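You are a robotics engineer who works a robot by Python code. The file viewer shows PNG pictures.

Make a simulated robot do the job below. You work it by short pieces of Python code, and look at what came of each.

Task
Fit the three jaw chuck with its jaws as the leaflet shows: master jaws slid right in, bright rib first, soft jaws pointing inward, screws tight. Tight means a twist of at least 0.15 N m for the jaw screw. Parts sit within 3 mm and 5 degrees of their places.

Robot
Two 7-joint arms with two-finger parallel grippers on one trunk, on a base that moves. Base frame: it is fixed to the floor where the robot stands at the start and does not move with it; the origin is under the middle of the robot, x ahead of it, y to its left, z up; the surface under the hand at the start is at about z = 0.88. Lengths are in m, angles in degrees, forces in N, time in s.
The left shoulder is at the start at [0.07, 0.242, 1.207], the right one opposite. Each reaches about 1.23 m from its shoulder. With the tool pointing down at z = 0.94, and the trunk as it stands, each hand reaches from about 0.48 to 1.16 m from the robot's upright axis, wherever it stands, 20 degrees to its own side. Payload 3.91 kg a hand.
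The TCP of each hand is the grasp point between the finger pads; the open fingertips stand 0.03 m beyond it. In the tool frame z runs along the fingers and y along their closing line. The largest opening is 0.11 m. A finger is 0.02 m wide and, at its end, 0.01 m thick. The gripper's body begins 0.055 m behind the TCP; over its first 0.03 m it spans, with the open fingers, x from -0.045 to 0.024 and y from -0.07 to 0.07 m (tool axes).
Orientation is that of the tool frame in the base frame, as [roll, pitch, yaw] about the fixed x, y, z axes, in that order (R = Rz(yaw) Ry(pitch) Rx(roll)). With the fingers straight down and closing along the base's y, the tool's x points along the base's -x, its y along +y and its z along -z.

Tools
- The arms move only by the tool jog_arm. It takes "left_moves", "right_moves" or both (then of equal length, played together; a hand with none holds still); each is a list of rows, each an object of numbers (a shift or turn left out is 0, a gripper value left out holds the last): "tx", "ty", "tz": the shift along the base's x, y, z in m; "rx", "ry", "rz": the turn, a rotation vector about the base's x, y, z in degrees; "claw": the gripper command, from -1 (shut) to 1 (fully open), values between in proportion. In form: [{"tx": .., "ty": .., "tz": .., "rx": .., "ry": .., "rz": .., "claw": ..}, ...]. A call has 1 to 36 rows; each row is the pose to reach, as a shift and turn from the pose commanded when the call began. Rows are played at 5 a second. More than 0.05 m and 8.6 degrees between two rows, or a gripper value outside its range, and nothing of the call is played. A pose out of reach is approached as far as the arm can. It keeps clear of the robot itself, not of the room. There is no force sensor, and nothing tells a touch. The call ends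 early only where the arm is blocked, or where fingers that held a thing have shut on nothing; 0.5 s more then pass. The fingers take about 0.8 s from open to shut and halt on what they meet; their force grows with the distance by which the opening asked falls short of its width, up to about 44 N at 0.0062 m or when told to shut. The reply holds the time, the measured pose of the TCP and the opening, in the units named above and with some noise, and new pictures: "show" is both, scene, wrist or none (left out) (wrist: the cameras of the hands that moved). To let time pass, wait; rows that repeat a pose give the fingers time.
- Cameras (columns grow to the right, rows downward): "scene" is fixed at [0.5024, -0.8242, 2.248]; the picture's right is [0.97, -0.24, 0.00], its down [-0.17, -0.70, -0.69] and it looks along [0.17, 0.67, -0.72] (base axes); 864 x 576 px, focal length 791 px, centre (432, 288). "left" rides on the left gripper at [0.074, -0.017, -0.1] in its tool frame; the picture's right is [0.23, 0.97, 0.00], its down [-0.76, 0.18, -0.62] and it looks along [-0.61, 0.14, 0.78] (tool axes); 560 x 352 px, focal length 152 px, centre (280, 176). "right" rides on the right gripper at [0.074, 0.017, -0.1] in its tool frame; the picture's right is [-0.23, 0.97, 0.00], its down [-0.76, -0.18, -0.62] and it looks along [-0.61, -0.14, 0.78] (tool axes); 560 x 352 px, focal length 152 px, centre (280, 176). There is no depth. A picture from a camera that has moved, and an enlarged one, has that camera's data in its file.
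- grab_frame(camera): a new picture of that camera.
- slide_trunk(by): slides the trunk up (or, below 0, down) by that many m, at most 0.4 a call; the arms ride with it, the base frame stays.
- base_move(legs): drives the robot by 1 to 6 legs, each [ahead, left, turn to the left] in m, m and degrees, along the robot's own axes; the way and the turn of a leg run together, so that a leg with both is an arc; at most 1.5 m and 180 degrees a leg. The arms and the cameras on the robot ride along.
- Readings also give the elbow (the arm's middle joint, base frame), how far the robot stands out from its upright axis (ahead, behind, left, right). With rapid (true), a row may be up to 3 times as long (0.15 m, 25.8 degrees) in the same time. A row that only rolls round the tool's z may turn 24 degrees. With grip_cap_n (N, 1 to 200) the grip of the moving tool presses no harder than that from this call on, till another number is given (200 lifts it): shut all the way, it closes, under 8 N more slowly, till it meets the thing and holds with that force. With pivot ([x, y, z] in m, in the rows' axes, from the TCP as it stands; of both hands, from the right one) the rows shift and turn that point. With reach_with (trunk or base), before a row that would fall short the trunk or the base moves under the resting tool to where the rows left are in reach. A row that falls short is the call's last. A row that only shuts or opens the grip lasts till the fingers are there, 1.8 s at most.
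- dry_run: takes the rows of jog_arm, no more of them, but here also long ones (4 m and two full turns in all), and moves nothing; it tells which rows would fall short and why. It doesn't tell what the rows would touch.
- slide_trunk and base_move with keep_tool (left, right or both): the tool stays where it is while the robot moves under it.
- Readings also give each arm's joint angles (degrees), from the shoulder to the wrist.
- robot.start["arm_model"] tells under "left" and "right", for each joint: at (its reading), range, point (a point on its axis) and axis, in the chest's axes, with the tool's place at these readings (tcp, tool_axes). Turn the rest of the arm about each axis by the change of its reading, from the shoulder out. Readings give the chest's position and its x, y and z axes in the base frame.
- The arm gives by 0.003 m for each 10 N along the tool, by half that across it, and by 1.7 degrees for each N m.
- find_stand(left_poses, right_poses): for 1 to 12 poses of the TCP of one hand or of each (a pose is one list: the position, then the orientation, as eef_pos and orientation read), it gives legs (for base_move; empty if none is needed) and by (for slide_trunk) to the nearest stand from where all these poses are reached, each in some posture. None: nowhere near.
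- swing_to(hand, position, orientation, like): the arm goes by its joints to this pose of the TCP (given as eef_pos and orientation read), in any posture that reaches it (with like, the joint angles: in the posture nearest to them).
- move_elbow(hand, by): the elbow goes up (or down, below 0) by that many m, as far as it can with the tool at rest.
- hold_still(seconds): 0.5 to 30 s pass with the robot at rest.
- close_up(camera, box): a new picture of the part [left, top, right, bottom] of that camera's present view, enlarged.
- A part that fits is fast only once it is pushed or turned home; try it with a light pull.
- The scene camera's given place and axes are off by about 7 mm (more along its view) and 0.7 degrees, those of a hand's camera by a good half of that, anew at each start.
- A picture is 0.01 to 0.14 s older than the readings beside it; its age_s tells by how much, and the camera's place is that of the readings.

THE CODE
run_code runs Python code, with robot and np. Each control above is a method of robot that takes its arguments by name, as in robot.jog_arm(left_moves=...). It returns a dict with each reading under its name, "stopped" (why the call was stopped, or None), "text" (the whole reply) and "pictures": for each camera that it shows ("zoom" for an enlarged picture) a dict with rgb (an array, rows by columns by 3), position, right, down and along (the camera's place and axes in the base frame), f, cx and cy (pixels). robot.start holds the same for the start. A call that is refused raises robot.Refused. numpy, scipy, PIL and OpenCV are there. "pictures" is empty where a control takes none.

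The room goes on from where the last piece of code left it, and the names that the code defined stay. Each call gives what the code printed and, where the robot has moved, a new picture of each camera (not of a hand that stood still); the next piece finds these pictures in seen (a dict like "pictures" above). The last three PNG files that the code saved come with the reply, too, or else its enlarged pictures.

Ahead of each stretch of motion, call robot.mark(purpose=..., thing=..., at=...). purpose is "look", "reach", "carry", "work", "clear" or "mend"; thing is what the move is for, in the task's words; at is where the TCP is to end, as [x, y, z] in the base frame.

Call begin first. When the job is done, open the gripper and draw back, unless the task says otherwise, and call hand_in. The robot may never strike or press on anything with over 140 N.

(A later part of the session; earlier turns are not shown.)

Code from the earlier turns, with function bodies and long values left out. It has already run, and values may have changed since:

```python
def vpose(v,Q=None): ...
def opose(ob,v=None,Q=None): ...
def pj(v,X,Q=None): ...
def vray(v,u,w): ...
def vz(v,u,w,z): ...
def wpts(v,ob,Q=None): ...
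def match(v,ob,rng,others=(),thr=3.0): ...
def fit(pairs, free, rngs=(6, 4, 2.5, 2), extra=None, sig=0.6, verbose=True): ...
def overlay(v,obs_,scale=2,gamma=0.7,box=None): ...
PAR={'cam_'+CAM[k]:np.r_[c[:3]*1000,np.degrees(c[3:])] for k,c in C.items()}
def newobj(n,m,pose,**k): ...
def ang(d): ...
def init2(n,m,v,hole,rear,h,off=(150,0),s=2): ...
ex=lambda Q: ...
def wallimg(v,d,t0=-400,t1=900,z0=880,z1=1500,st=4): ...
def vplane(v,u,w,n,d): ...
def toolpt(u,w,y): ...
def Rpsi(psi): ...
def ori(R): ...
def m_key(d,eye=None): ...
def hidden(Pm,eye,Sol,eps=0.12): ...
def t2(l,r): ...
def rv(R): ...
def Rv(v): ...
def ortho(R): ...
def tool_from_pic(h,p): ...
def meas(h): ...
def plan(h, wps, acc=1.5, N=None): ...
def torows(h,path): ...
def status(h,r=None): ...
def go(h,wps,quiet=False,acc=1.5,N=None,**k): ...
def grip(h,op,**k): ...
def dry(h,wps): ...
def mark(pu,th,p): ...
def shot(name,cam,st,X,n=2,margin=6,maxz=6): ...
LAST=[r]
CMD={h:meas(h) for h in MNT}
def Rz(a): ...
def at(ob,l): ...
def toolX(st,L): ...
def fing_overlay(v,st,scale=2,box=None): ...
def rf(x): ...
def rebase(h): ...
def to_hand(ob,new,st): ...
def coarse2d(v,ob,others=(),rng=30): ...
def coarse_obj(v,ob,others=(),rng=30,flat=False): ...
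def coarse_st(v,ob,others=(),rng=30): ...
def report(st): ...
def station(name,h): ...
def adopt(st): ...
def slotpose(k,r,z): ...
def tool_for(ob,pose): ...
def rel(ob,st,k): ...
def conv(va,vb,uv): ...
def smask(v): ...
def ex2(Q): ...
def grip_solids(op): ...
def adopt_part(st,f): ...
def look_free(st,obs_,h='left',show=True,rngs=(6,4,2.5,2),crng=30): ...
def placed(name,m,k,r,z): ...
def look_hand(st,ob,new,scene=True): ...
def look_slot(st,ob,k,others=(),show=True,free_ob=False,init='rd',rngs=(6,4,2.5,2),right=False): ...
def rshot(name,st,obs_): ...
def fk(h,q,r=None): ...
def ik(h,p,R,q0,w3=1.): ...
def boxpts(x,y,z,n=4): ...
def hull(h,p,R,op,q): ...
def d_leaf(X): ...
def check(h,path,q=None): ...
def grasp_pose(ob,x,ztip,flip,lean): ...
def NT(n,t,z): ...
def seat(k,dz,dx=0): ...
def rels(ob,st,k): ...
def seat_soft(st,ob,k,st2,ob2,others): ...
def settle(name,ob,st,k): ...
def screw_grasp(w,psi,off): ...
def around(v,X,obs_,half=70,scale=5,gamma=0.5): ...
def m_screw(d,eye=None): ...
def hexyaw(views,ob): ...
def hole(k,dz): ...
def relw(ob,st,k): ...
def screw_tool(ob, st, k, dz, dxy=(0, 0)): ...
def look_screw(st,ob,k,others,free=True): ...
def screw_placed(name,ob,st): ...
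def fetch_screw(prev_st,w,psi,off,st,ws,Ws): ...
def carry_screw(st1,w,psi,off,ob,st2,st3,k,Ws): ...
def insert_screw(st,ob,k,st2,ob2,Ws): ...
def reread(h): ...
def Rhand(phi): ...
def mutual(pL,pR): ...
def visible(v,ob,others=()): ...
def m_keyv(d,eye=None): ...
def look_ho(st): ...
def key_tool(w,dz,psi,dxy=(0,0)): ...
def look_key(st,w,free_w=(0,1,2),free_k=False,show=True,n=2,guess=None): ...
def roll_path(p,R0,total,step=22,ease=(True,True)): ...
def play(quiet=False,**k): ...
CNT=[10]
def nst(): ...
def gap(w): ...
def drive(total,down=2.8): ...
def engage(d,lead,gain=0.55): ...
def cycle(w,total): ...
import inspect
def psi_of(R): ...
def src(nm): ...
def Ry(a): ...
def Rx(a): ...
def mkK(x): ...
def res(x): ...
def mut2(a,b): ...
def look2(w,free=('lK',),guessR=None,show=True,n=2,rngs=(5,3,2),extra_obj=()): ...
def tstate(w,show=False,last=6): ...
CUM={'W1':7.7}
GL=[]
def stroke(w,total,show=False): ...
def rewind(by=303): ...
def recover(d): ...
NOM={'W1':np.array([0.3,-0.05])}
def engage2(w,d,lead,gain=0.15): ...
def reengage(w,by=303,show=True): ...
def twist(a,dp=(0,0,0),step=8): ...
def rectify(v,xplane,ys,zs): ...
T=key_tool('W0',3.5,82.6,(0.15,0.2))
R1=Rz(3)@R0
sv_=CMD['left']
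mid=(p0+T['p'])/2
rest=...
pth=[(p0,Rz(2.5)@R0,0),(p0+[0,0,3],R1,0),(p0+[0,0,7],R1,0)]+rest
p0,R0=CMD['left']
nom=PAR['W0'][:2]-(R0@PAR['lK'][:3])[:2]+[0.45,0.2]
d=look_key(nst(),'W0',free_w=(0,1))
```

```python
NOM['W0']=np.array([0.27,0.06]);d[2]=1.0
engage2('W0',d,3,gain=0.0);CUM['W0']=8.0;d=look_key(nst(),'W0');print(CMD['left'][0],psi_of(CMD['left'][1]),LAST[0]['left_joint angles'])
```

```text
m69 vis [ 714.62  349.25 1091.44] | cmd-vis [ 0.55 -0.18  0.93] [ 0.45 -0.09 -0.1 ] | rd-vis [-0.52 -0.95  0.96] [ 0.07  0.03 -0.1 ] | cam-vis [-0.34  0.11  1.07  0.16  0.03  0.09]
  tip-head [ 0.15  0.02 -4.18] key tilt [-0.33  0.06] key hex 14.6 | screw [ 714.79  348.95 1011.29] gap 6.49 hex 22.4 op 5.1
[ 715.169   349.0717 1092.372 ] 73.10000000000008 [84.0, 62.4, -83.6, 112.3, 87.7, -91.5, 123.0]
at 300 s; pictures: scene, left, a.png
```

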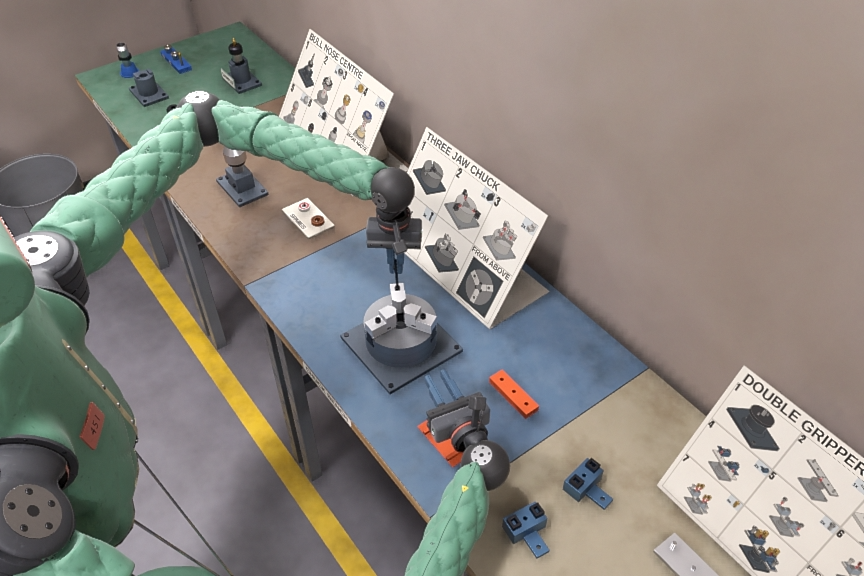

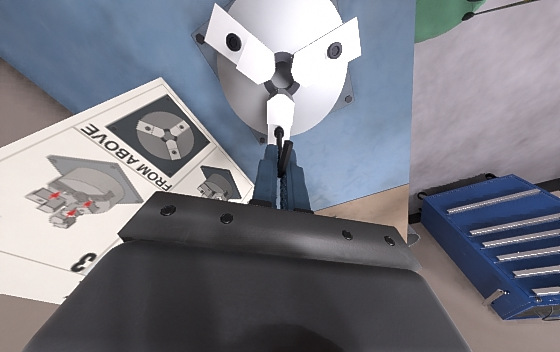

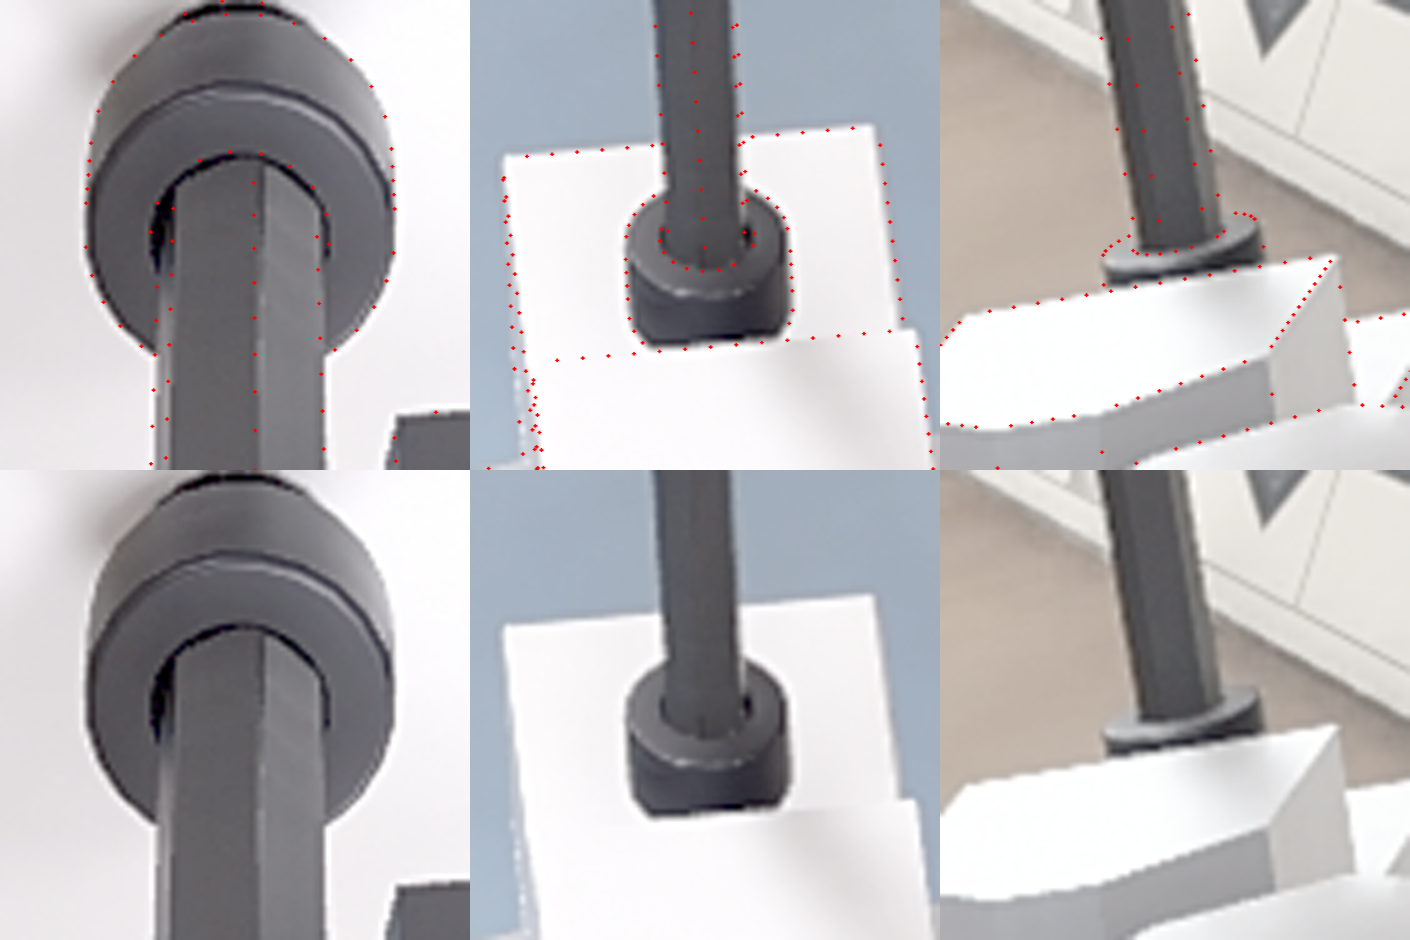

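```python
CUM['W0']=9.3
stroke('W0',280);tstate('W0',False,1);PAR['lK'][2]=84.3;d=reengage('W0')
```

```text
m70 vis [ 714.68  348.93 1089.66] | cmd-vis [ 0.49  0.14 -0.41] [ 0.15  0.28 -0.21] | rd-vis [-0.08 -0.83  0.34] [-0.03  0.15 -0.11] | cam-vis [-1.8  -0.85  0.36  0.05  0.16 -0.08]
  tip-head [-0.06  0.31 -4.96] key tilt [ 0.03 -0.33] key hex 34.7 | screw [ 714.86  348.89 1010.29] gap 5.48 hex 22.4 op 5.1
== stroke end: cum 289 gap 5.48 (start-equiv 6.49) J7 -157
st m71 cmd -206.90 key -205.85 lagv -0.24 lagr -0.10 j7 50.00 op 5.10 kyaw -0.81 kz 84.72 kx -0.48 ky -0.04 topx 0.02 topy 0.11 gap 5.41 depth -5.06 jaw -97.11
m72 vis [ 714.64  349.34 1096.24] | cmd-vis [ 0.53 -0.27  1.31] [0.12 0.1  0.23] | rd-vis [-0.34 -1.04  0.56] [ 0.03 -0.01  0.13] | cam-vis [-1.82  0.45  1.9   0.21  0.14  0.1 ]
  tip-head [0.27 0.39 1.72] key tilt [-0.17 -0.24] key hex 36.7 | screw [ 714.51  349.26 1010.22] gap 5.41 hex 34.1 op 5.1
m73 vis [ 714.02  349.09 1091.59] | cmd-vis [ 0.76  0.22 -0.22] [ 0.14  0.19 -0.28] | rd-vis [-1.42 -1.29  0.71] [ 0.02 -0.01  0.02] | cam-vis [-1.7   0.13  1.51  0.08  0.09  0.05]
  tip-head [-0.08  0.2  -3.  ] key tilt [-0.32 -0.21] key hex 26.2 | screw [ 714.46  349.16 1010.29] gap 5.49 hex 34.1 op 5.1
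== engaged? gap 5.49 depth -3.00 cmd [ 714.7833  349.316  1091.3706] J7 135.4
at 310 s; pictures: scene, left, a.png
```

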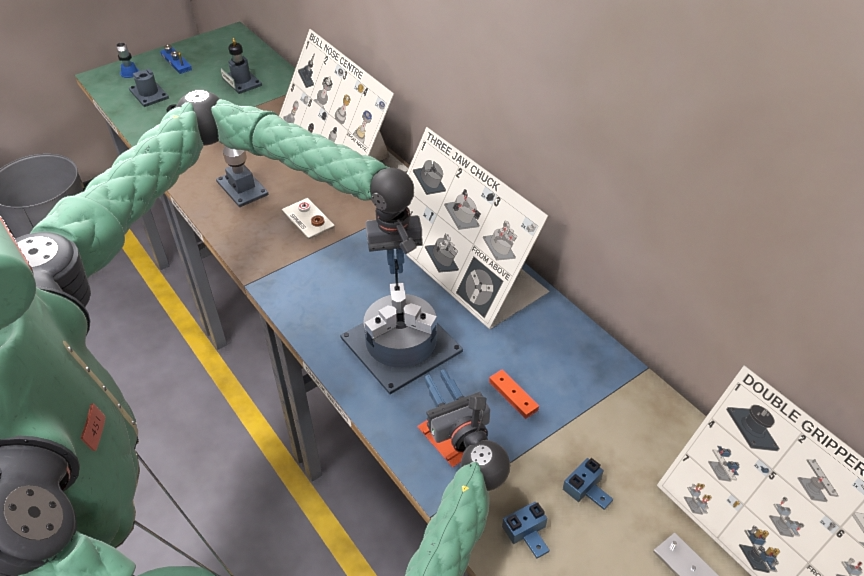

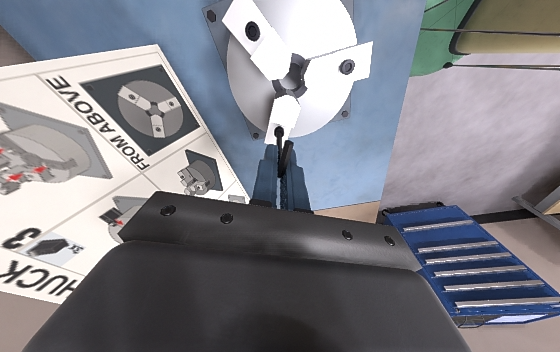

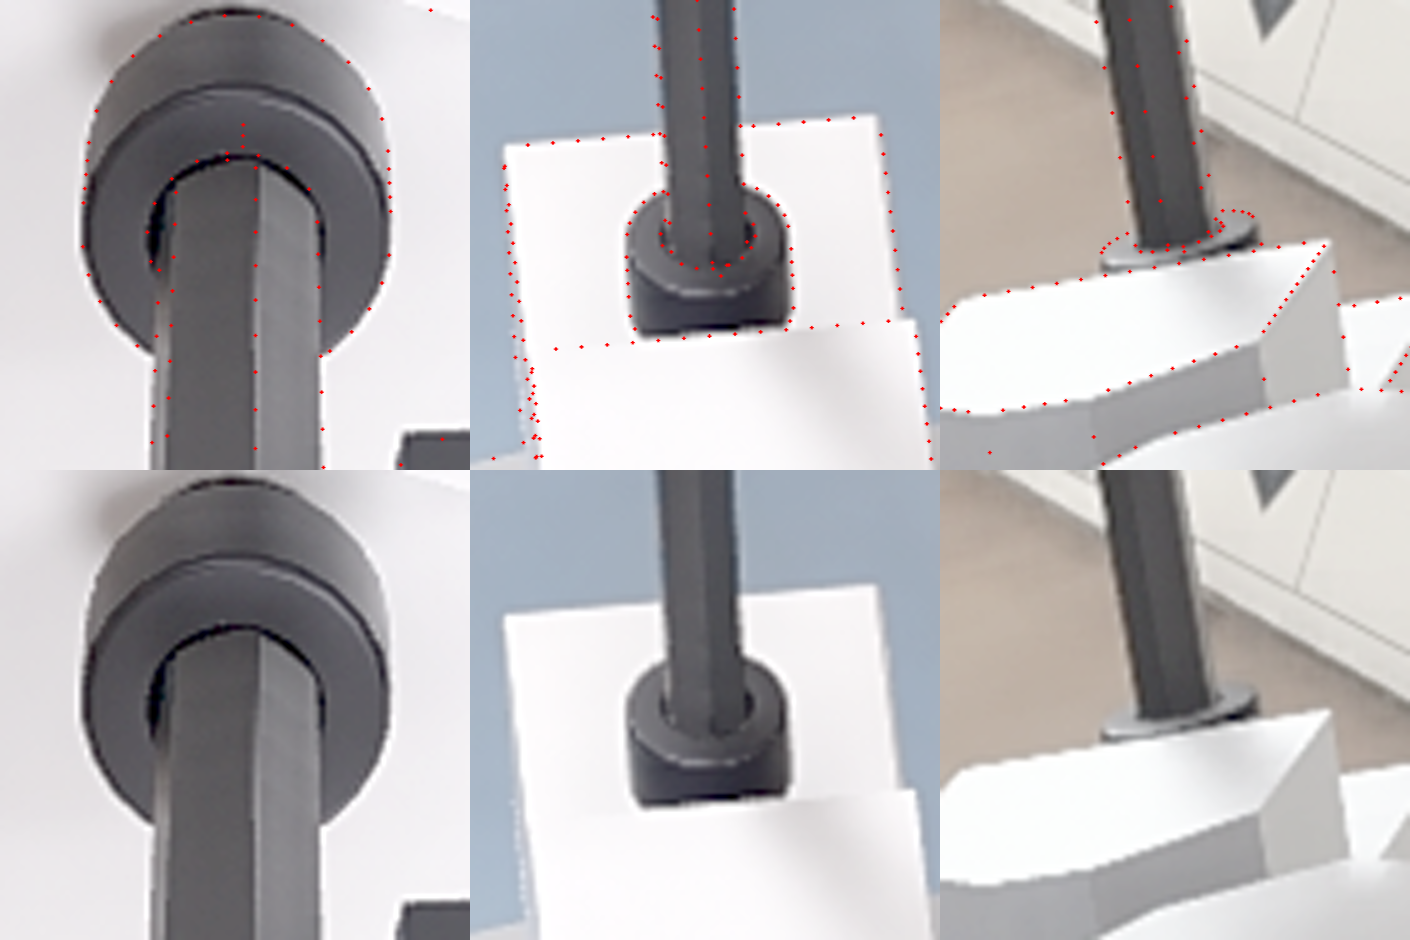

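```python
NOM['W0']=np.array([0.33,-0.08]);HOMEC={'W0':np.array([715.0,348.65])}
def drive(total,down=2.8,xy=None):
    p0,R0=CMD['left'];p1=p0+[0,0,-down]
    if xy is not None: p1[:2]=xy
    play(left=[((p0+p1)/2,Rz(-7)@R0,0),(p1,Rz(-15)@R0,0),(p1,Rz(-30)@R0,0)]+roll_path(p1,Rz(-30)@R0,-(total-30),ease=(False,True)),quiet=True)
def stroke(w,total,show=False):
    z=PAR[w][2]-1.25*total/360+PAR['lK'][2]-5.4;p0=CMD['left'][0];down=float(np.clip(p0[2]-z,0.5,3.5))
    mark('work','jaw screw',p0-[0,0,down])
    drive(total,down,HOMEC.get(w));PAR[w][2]-=0.8*1.25*total/360;d=look_key(nst(),w,show=show);CUM[w]+=total;GL.append((w,CUM[w],gap(w)))
    print('== stroke end: cum %.0f gap %.2f (start-equiv %.2f) J7 %.0f'%(CUM[w],gap(w),gap(w)+CUM[w]*1.25/360,LAST[0]['left_joint angles'][6]));return d
for i in range(2):
    stroke('W0',292);d=reengage('W0')
    if d[2]>-1.5: break
```

```text
m74 vis [ 714.27  348.48 1088.64] | cmd-vis [ 0.73  0.17 -0.46] [0.04 0.36 0.01] | rd-vis [-0.07  0.12  1.16] [ 0.04 -0.09  0.11] | cam-vis [-0.55  1.16  1.21 -0.08  0.11  0.07]
  tip-head [-0.08  0.06 -4.67] key tilt [-0.09 -0.22] key hex 33.9 | screw [ 714.47  348.61 1009.02] gap 4.21 hex 34.1 op 5.1
== stroke end: cum 589 gap 4.21 (start-equiv 6.26) J7 -157
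m75 vis [ 714.51  348.99 1094.69] | cmd-vis [ 0.49 -0.34  1.79] [0.24 0.15 0.1 ] | rd-vis [ 0.19 -1.29  1.31] [ 0.05  0.02 -0.  ] | cam-vis [-1.36  0.22  0.41  0.11  0.06  0.19]
  tip-head [0.2  0.3  1.37] key tilt [-0.22 -0.13] key hex 36.8 | screw [ 714.52  348.82 1009.02] gap 4.21 hex 33.9 op 5.1
m76 vis [ 714.04  349.1  1090.44] | cmd-vis [ 0.81 -0.37 -0.03] [0.43 0.21 0.02] | rd-vis [-0.84 -1.4  -0.14] [ 0.01 -0.05 -0.18] | cam-vis [-1.08 -1.2   0.89  0.09  0.1  -0.11]
  tip-head [-0.08  0.06 -2.72] key tilt [-0.35  0.09] key hex 25.9 | screw [ 714.51  348.88 1008.86] gap 4.05 hex 33.9 op 5.1
== engaged? gap 4.05 depth -2.72 cmd [ 714.8511  348.7358 1090.4128] J7 134.9
m77 vis [ 714.46  348.37 1087.62] | cmd-vis [ 0.54  0.28 -0.71] [-0.09  0.25 -0.09] | rd-vis [ 0.04 -0.57  1.68] [ 0.09  0.16 -0.09] | cam-vis [-1.76 -0.35  0.66  0.09  0.03 -0.08]
  tip-head [-0.01  0.04 -4.53] key tilt [ 0.02 -0.35] key hex 34.0 | screw [ 714.44  348.71 1007.85] gap 3.04 hex 33.9 op 5.1
== stroke end: cum 889 gap 3.04 (start-equiv 6.13) J7 -157
m78 vis [ 714.13  348.54 1094.31] | cmd-vis [0.87 0.11 0.91] [ 0.18 -0.02  0.12] | rd-vis [-0.83  0.66  0.59] [ 0.08 -0.03  0.12] | cam-vis [-0.66  1.    0.54  0.03  0.07  0.04]
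  tip-head [-0.24 -0.6   2.16] key tilt [-0.05 -0.18] key hex 36.8 | screw [ 714.33  349.35 1007.85] gap 3.04 hex 34.0 op 5.1
m79 vis [ 714.28  349.12 1088.72] | cmd-vis [0.38 0.14 0.08] [ 0.13  0.04 -0.21] | rd-vis [-0.98 -0.22 -0.62] [0.03 0.05 0.09] | cam-vis [-0.87  0.31  1.1   0.13  0.11  0.07]
  tip-head [ 0.05  0.01 -3.27] key tilt [-0.18 -0.22] key hex 26.1 | screw [ 714.37  349.4  1007.68] gap 2.88 hex 34.0 op 5.1
== engaged? gap 2.88 depth -3.27 cmd [ 714.6565  349.2665 1088.8021] J7 135.3
at 329 s; pictures: scene, a.png
```

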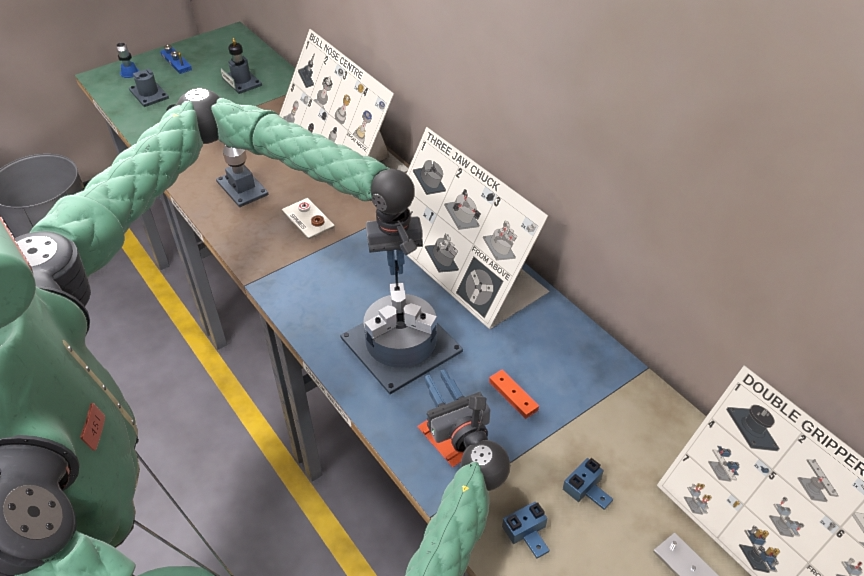

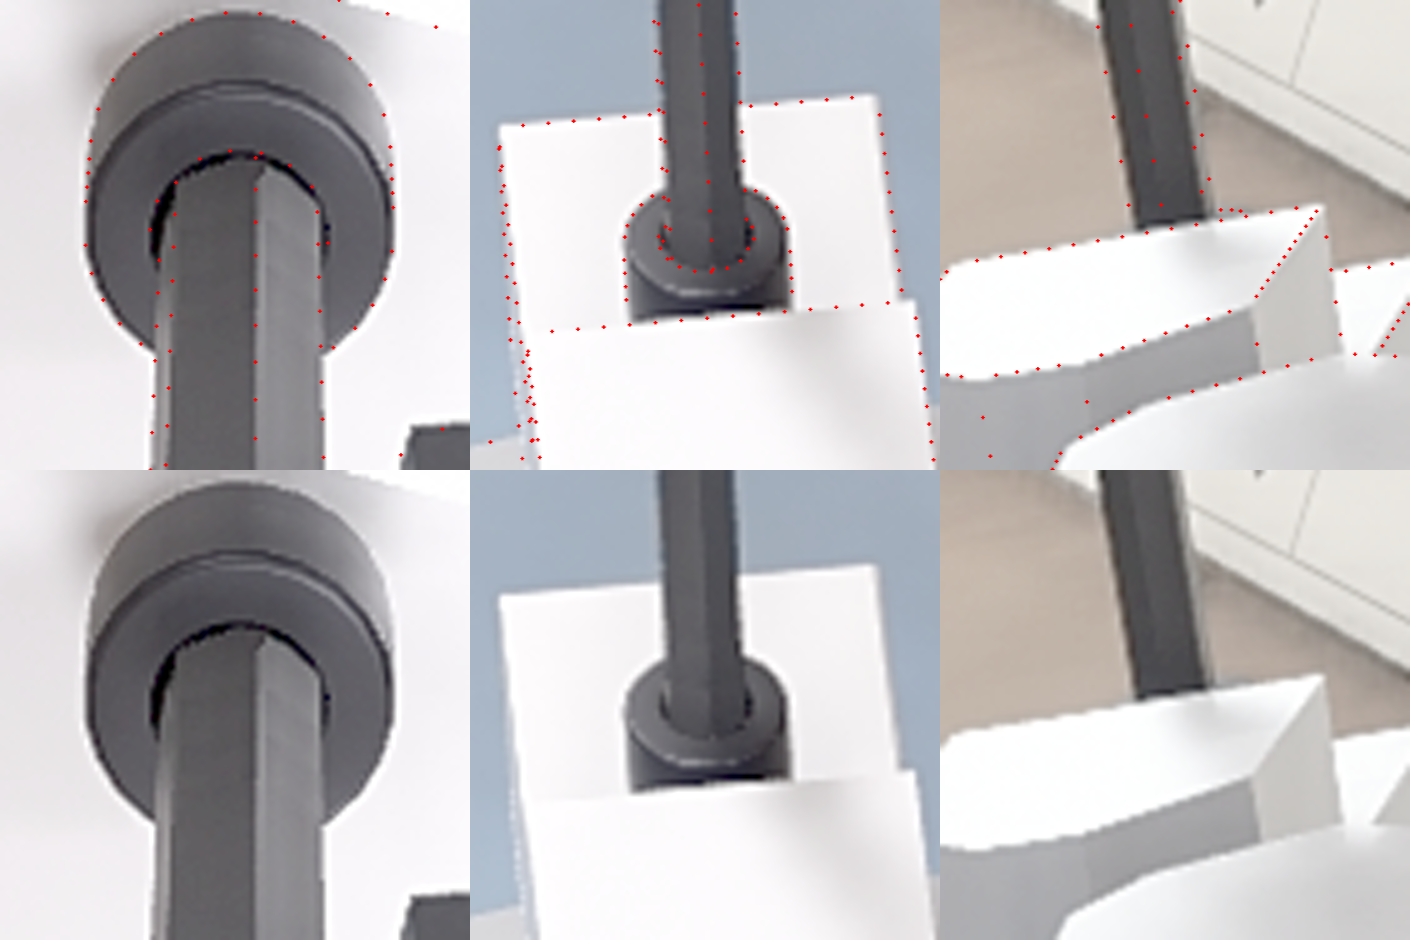

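```python
for i in range(2):
    PAR['W0'][2]=1011.35-CUM['W0']*1.25/360-0.15
    stroke('W0',292);d=reengage('W0')
    if d[2]>-1.5: break
rel('J0',None,0)
```

```text
m80 vis [ 713.59  348.49 1086.58] | cmd-vis [ 1.41  0.16 -0.61] [-0.27  0.62  0.1 ] | rd-vis [-0.59 -0.49  1.42] [-0.01  0.04 -0.1 ] | cam-vis [-1.24 -0.39  0.75 -0.03  0.11 -0.02]
  tip-head [-0.03 -0.01 -4.59] key tilt [-0.36 -0.53] key hex 33.8 | screw [ 714.13  349.16 1006.88] gap 2.07 hex 34.0 op 5.1
== stroke end: cum 1189 gap 2.07 (start-equiv 6.20) J7 -157
m81 vis [ 713.91  348.55 1092.62] | cmd-vis [1.09 0.1  1.65] [ 0.25 -0.07  0.06] | rd-vis [-0.01 -1.75  0.68] [0.03 0.11 0.16] | cam-vis [-0.99  0.39  0.57  0.06  0.19  0.1 ]
  tip-head [-0.29 -0.46  1.44] key tilt [-0.01 -0.12] key hex 36.9 | screw [ 714.1   349.12 1006.88] gap 2.07 hex 33.8 op 5.1
m82 vis [ 713.65  348.69 1087.62] | cmd-vis [0.78 0.35 0.58] [-0.    0.28  0.07] | rd-vis [-0.25 -2.09  0.18] [0.09 0.17 0.07] | cam-vis [-1.85 -0.32  0.24  0.06  0.18  0.19]
  tip-head [ 0.   -0.05 -3.31] key tilt [-0.42 -0.34] key hex 25.8 | screw [ 714.14  349.21 1006.63] gap 1.83 hex 33.8 op 5.1
== engaged? gap 1.83 depth -3.31 cmd [ 714.4258  349.0441 1088.2036] J7 135.2
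m83 vis [ 714.42  348.62 1085.48] | cmd-vis [ 0.58  0.03 -0.55] [0.14 0.35 0.36] | rd-vis [-0.82 -0.52  1.42] [-0.13  0.04  0.16] | cam-vis [-0.9  -0.49  0.93 -0.09  0.1   0.11]
  tip-head [-0.04  0.07 -4.69] key tilt [-0.08 -0.12] key hex 33.5 | screw [ 714.57  348.6  1005.87] gap 1.06 hex 33.8 op 5.1
== stroke end: cum 1489 gap 1.06 (start-equiv 6.23) J7 -157
m84 vis [ 714.45  348.92 1091.41] | cmd-vis [ 0.55 -0.27  1.82] [-0.07  0.05 -0.15] | rd-vis [-0.15 -1.12  1.19] [ 0.03  0.06 -0.05] | cam-vis [-1.83  0.24  1.27  0.11  0.18  0.15]
  tip-head [-0.07  0.8   1.25] key tilt [-0.12 -0.43] key hex 37.1 | screw [ 714.58  348.7  1005.87] gap 1.06 hex 33.5 op 5.1
m85 vis [ 713.97  348.88 1086.1 ] | cmd-vis [ 0.94 -0.26  1.17] [0.33 0.16 0.08] | rd-vis [-0.07 -1.28  0.9 ] [-0.08  0.1   0.18] | cam-vis [-0.43 -0.55  0.85  0.08  0.1   0.12]
  tip-head [ 0.02  0.03 -3.92] key tilt [-0.3  -0.01] key hex 25.8 | screw [ 714.27  348.83 1005.72] gap 0.92 hex 33.5 op 5.1
== engaged? gap 0.92 depth -3.92 cmd [ 714.9127  348.6226 1087.276 ] J7 135.0
J0 slot 0 r 54.76 lat -0.06 z 6.87 rot [ 0.    0.   -0.52]
at 348 s; pictures: scene, a.png
```

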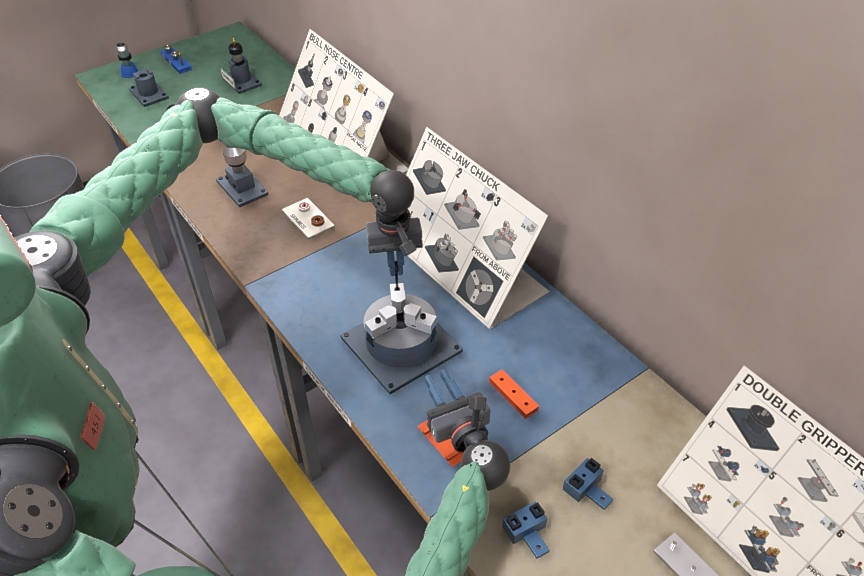

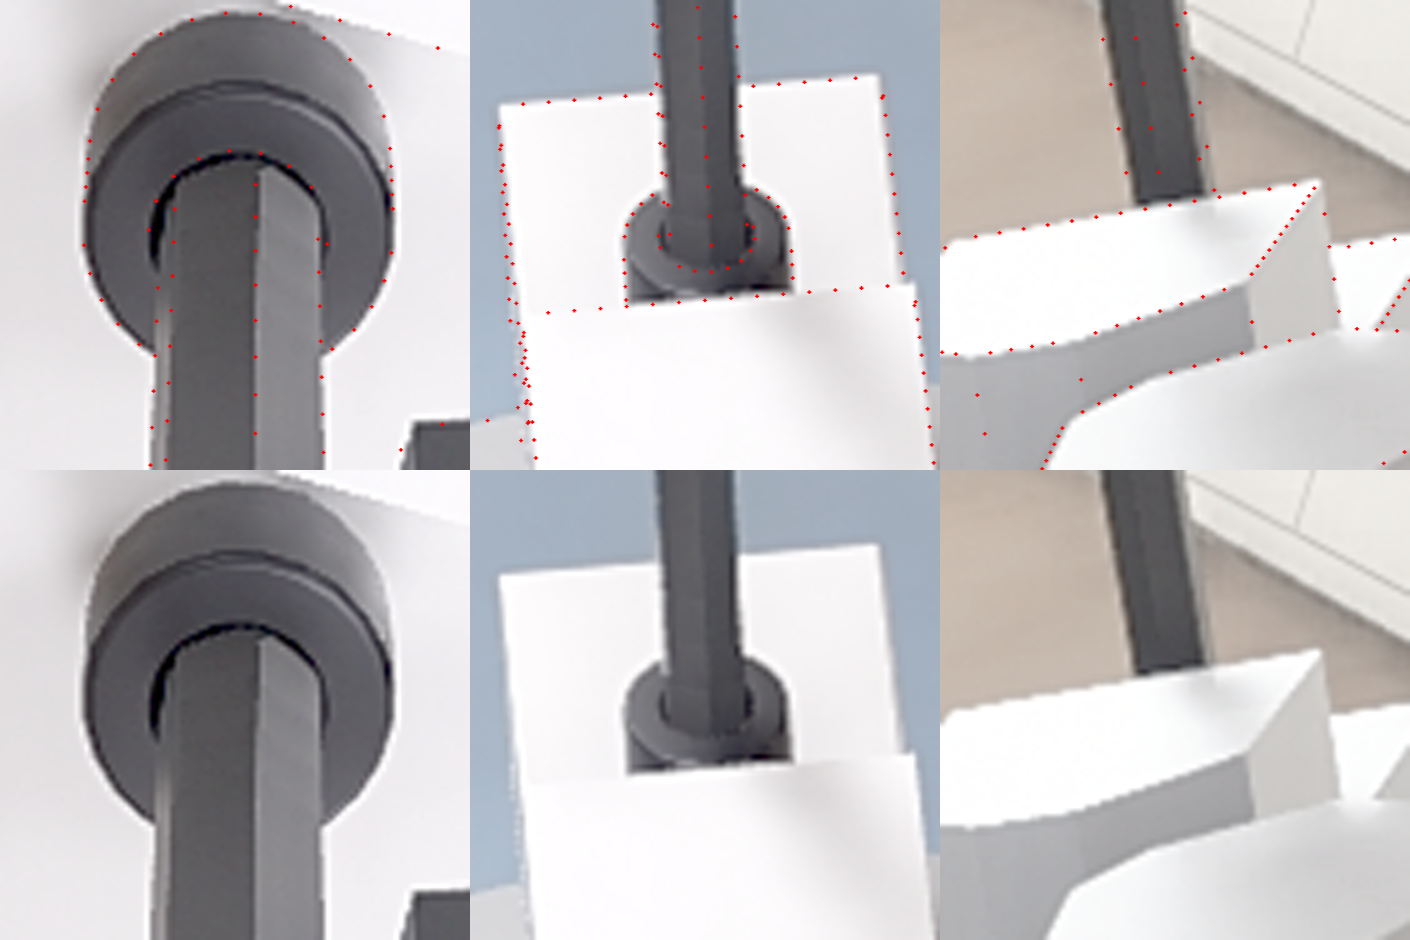

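```python
import copy
keep={k:v.copy() for k,v in PAR.items()}
for st,w,x0,jz in(('m54','W1',[656.67,272.96,1006.1],None),('m57','W1',[656.56,272.89,1005.19],None),('m25','W2',[751.04,260.59,1005.21],None),('m83','W0',[714.57,348.6,1005.87],None)):
    PAR[w][:3]=x0
    pp={st+s_:[w,'J'+w[1],'chuck','lK'] for s_ in('_h','_ch','_S')}
    fit(pp,{w:[0,1,2],'J'+w[1]:[0,1,5]},rngs=(4,2.5,2),verbose=0);print(st,w,PAR[w][:3],'gap %.2f'%gap(w))
    PAR.update({k:v.copy() for k,v in keep.items()})
```

```text
m54 W1 [ 656.6298  272.9902 1005.9587] gap 1.24
m57 W1 [ 656.4957  272.9474 1004.8179] gap 0.10
m25 W2 [ 751.0189  260.5981 1005.1588] gap 0.41
m83 W0 [ 714.5655  348.6043 1005.8682] gap 1.06
at 348 s; pictures: none, as the robot has not moved
```

```python
PAR['W0'][2]=1011.35-CUM['W0']*1.25/360-0.15
stroke('W0',283);r_=tstate('W0',True,1);print(CUM)
```

```text
m86 vis [ 714.5   348.23 1084.49] | cmd-vis [ 0.5   0.42 -0.57] [-0.15  0.3  -0.21] | rd-vis [-0.1  -1.53  2.01] [-0.11  0.08 -0.11] | cam-vis [-0.88  0.08 -0.03 -0.02  0.03 -0.14]
  tip-head [-0.03  0.07 -4.65] key tilt [ 0.   -0.36] key hex 43.1 | screw [ 714.53  348.56 1004.84] gap 0.03 hex 33.5 op 5.1
== stroke end: cum 1780 gap 0.03 (start-equiv 6.21) J7 -148
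st m87 cmd -197.90 key -197.48 lagv -0.27 lagr -0.10 j7 50.20 op 5.10 kyaw -0.15 kz 84.64 kx -0.36 ky 0.00 topx 0.03 topy 0.05 gap 0.02 depth -4.86 jaw -97.88
{'W1': 1830.7, 'W0': 1780.3}
at 352 s; pictures: scene, left, a.png
```

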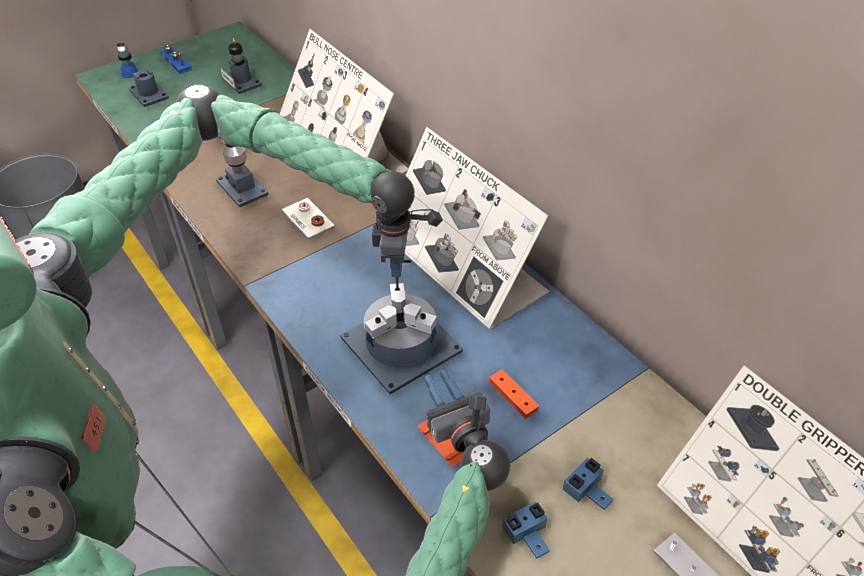

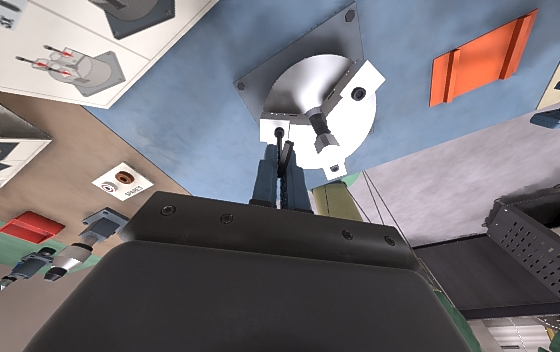

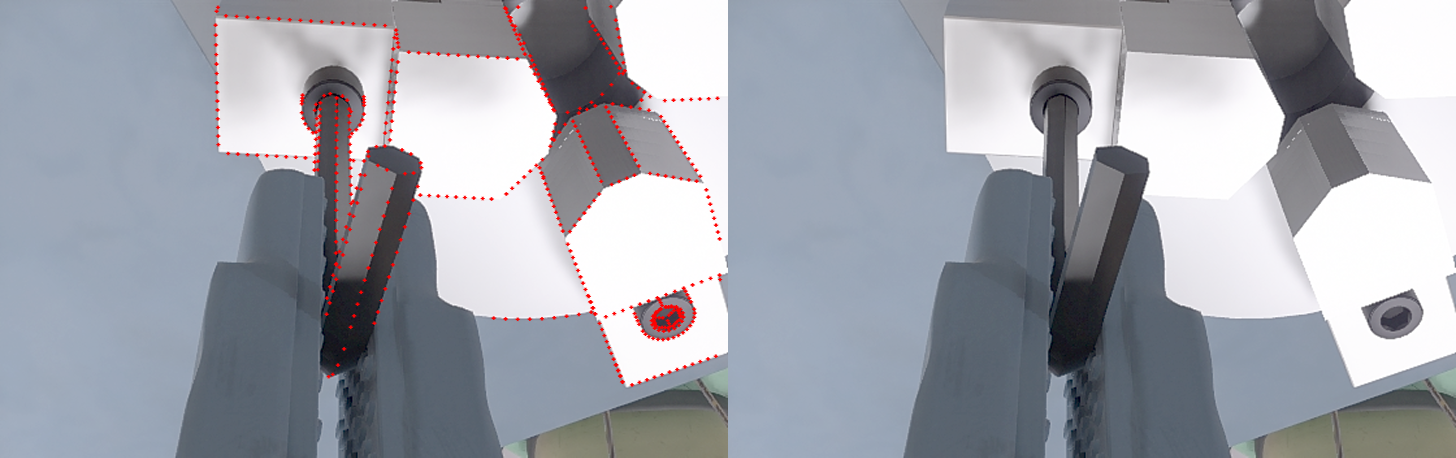

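```python
w='W0';PAR['lK'][2]=84.3;NOM[w]=np.array([0.5,0.25]);PAR[w][2]=1005.1
hx=ang(opose('lK','m%d'%CNT[0])[1][:,0])%60;mark('work','jaw screw',CMD['left'][0])
rewind(63);PAR[w][5]=hx;d=look_key(nst(),w,free_w=(0,1),show=False)
assert -0.2<d[2]<4 and np.hypot(*d[:2])<1.3,d
hc=CMD['left'][0][2]-PAR['lK'][2]-PAR[w][2];d[2]=(d[2]+hc)/2
engage2(w,d,3,gain=0.3);CUM[w]+=8;r_=tstate(w,True,2)
```

```text
m88 vis [ 714.65  348.04 1091.95] | cmd-vis [0.35 0.61 0.27] [-0.02 -0.24  0.23] | rd-vis [ 1.45 -0.54  0.25] [0.12 0.05 0.03] | cam-vis [-0.95 -0.25  1.94 -0.12  0.16  0.13]
  tip-head [-0.5  -0.99  2.55] key tilt [0.46 0.15] key hex 45.0 | screw [ 714.56  348.82 1005.1 ] gap 0.29 hex 42.5 op 5.1
st m87 cmd -197.90 key -197.48 lagv -0.27 lagr -0.10 j7 50.20 op 5.10 kyaw -0.15 kz 84.64 kx -0.36 ky 0.00 topx 0.03 topy 0.05 gap 0.02 depth -4.86 jaw -97.88
st m89 cmd -145.90 key -145.84 lagv 0.18 lagr 0.10 j7 50.10 op 5.10 kyaw -0.24 kz 84.16 kx -0.07 ky -0.07 topx 0.28 topy 0.01 gap -0.10 depth -4.02 jaw -98.01
at 356 s; pictures: scene, left, a.png
```

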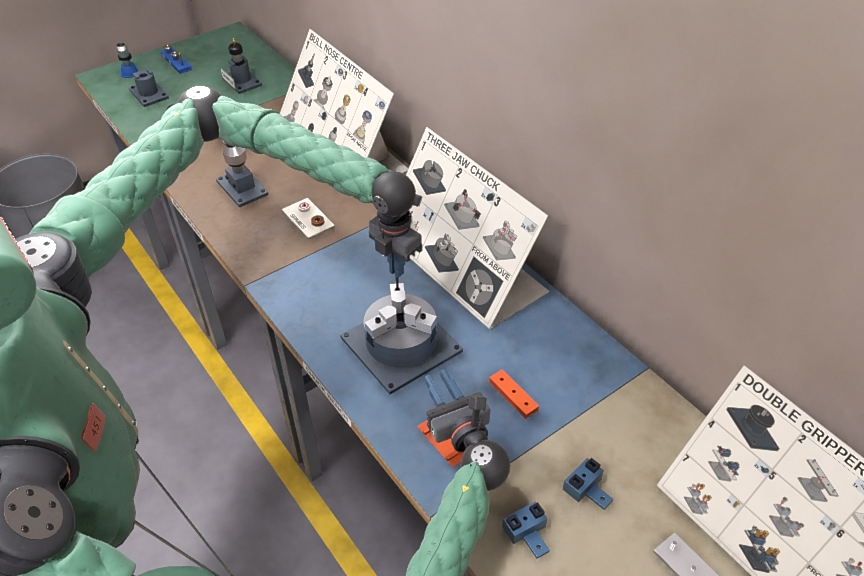

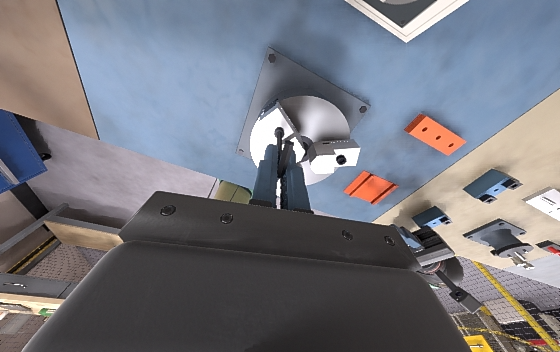

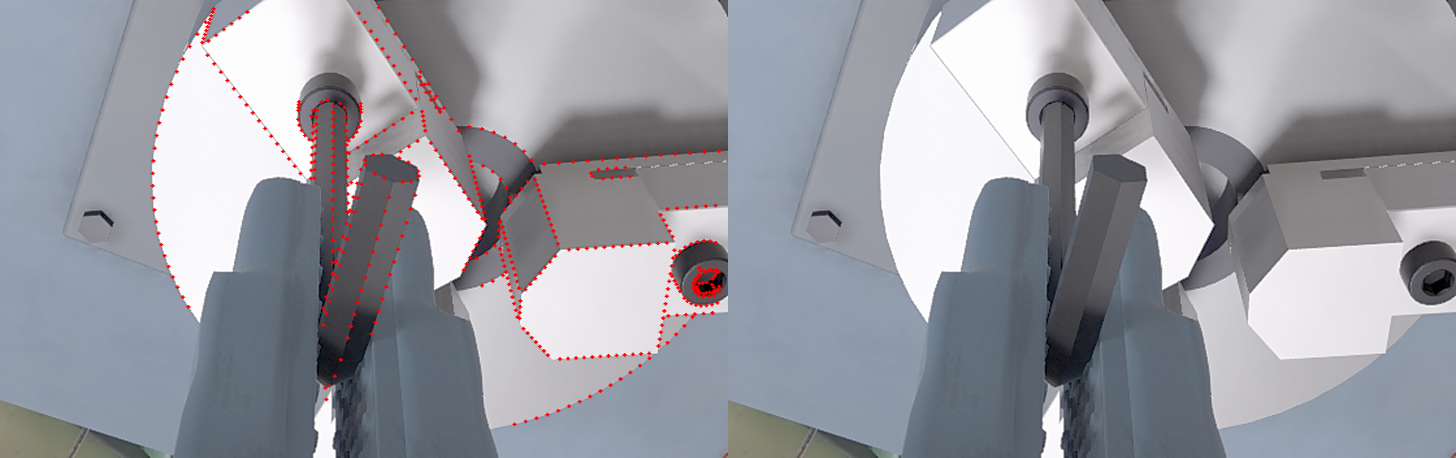

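```python
mark('work','jaw screw',CMD['left'][0]);a=20
for i in range(7):
    twist(a,np.r_[HOMEC['W0']+[0,-.15]-CMD['left'][0][:2],-.6] if i==0 else (0,0,0));CUM['W0']+=a;r_=tstate('W0',True,1);print('cum',CUM['W0'],'J7',LAST[0]['left_joint angles'][6])
    if r_['kyaw']<-3.5 or LAST[0]['left_joint angles'][6]<-155: break
    a=14 if r_['kyaw']>-0.7 else float(np.clip((4.3+r_['kyaw'])/0.19,4,12))
rel('J0',None,0)
```

```text
st m90 cmd -165.90 key -165.09 lagv -0.28 lagr -0.10 j7 50.50 op 5.10 kyaw -0.53 kz 84.44 kx -0.14 ky -0.11 topx 0.15 topy 0.07 gap 0.01 depth -4.49 jaw -98.07
cum 1808.3 J7 -115.4
st m91 cmd -179.90 key -176.64 lagv -0.86 lagr -0.70 j7 50.80 op 5.30 kyaw -2.40 kz 84.39 kx -0.09 ky -0.46 topx 0.17 topy 0.15 gap 0.05 depth -4.44 jaw -98.12
cum 1822.3 J7 -129.1
st m92 cmd -189.91 key -184.86 lagv -0.82 lagr -0.81 j7 50.81 op 5.40 kyaw -4.23 kz 84.39 kx -0.36 ky -0.46 topx 0.17 topy 0.29 gap 0.05 depth -4.54 jaw -98.16
cum 1832.3102707209591 J7 -139.1
J0 slot 0 r 54.58 lat 0.28 z 6.87 rot [ 0.    0.   -0.95]
at 358 s; pictures: scene, left, a.png
```

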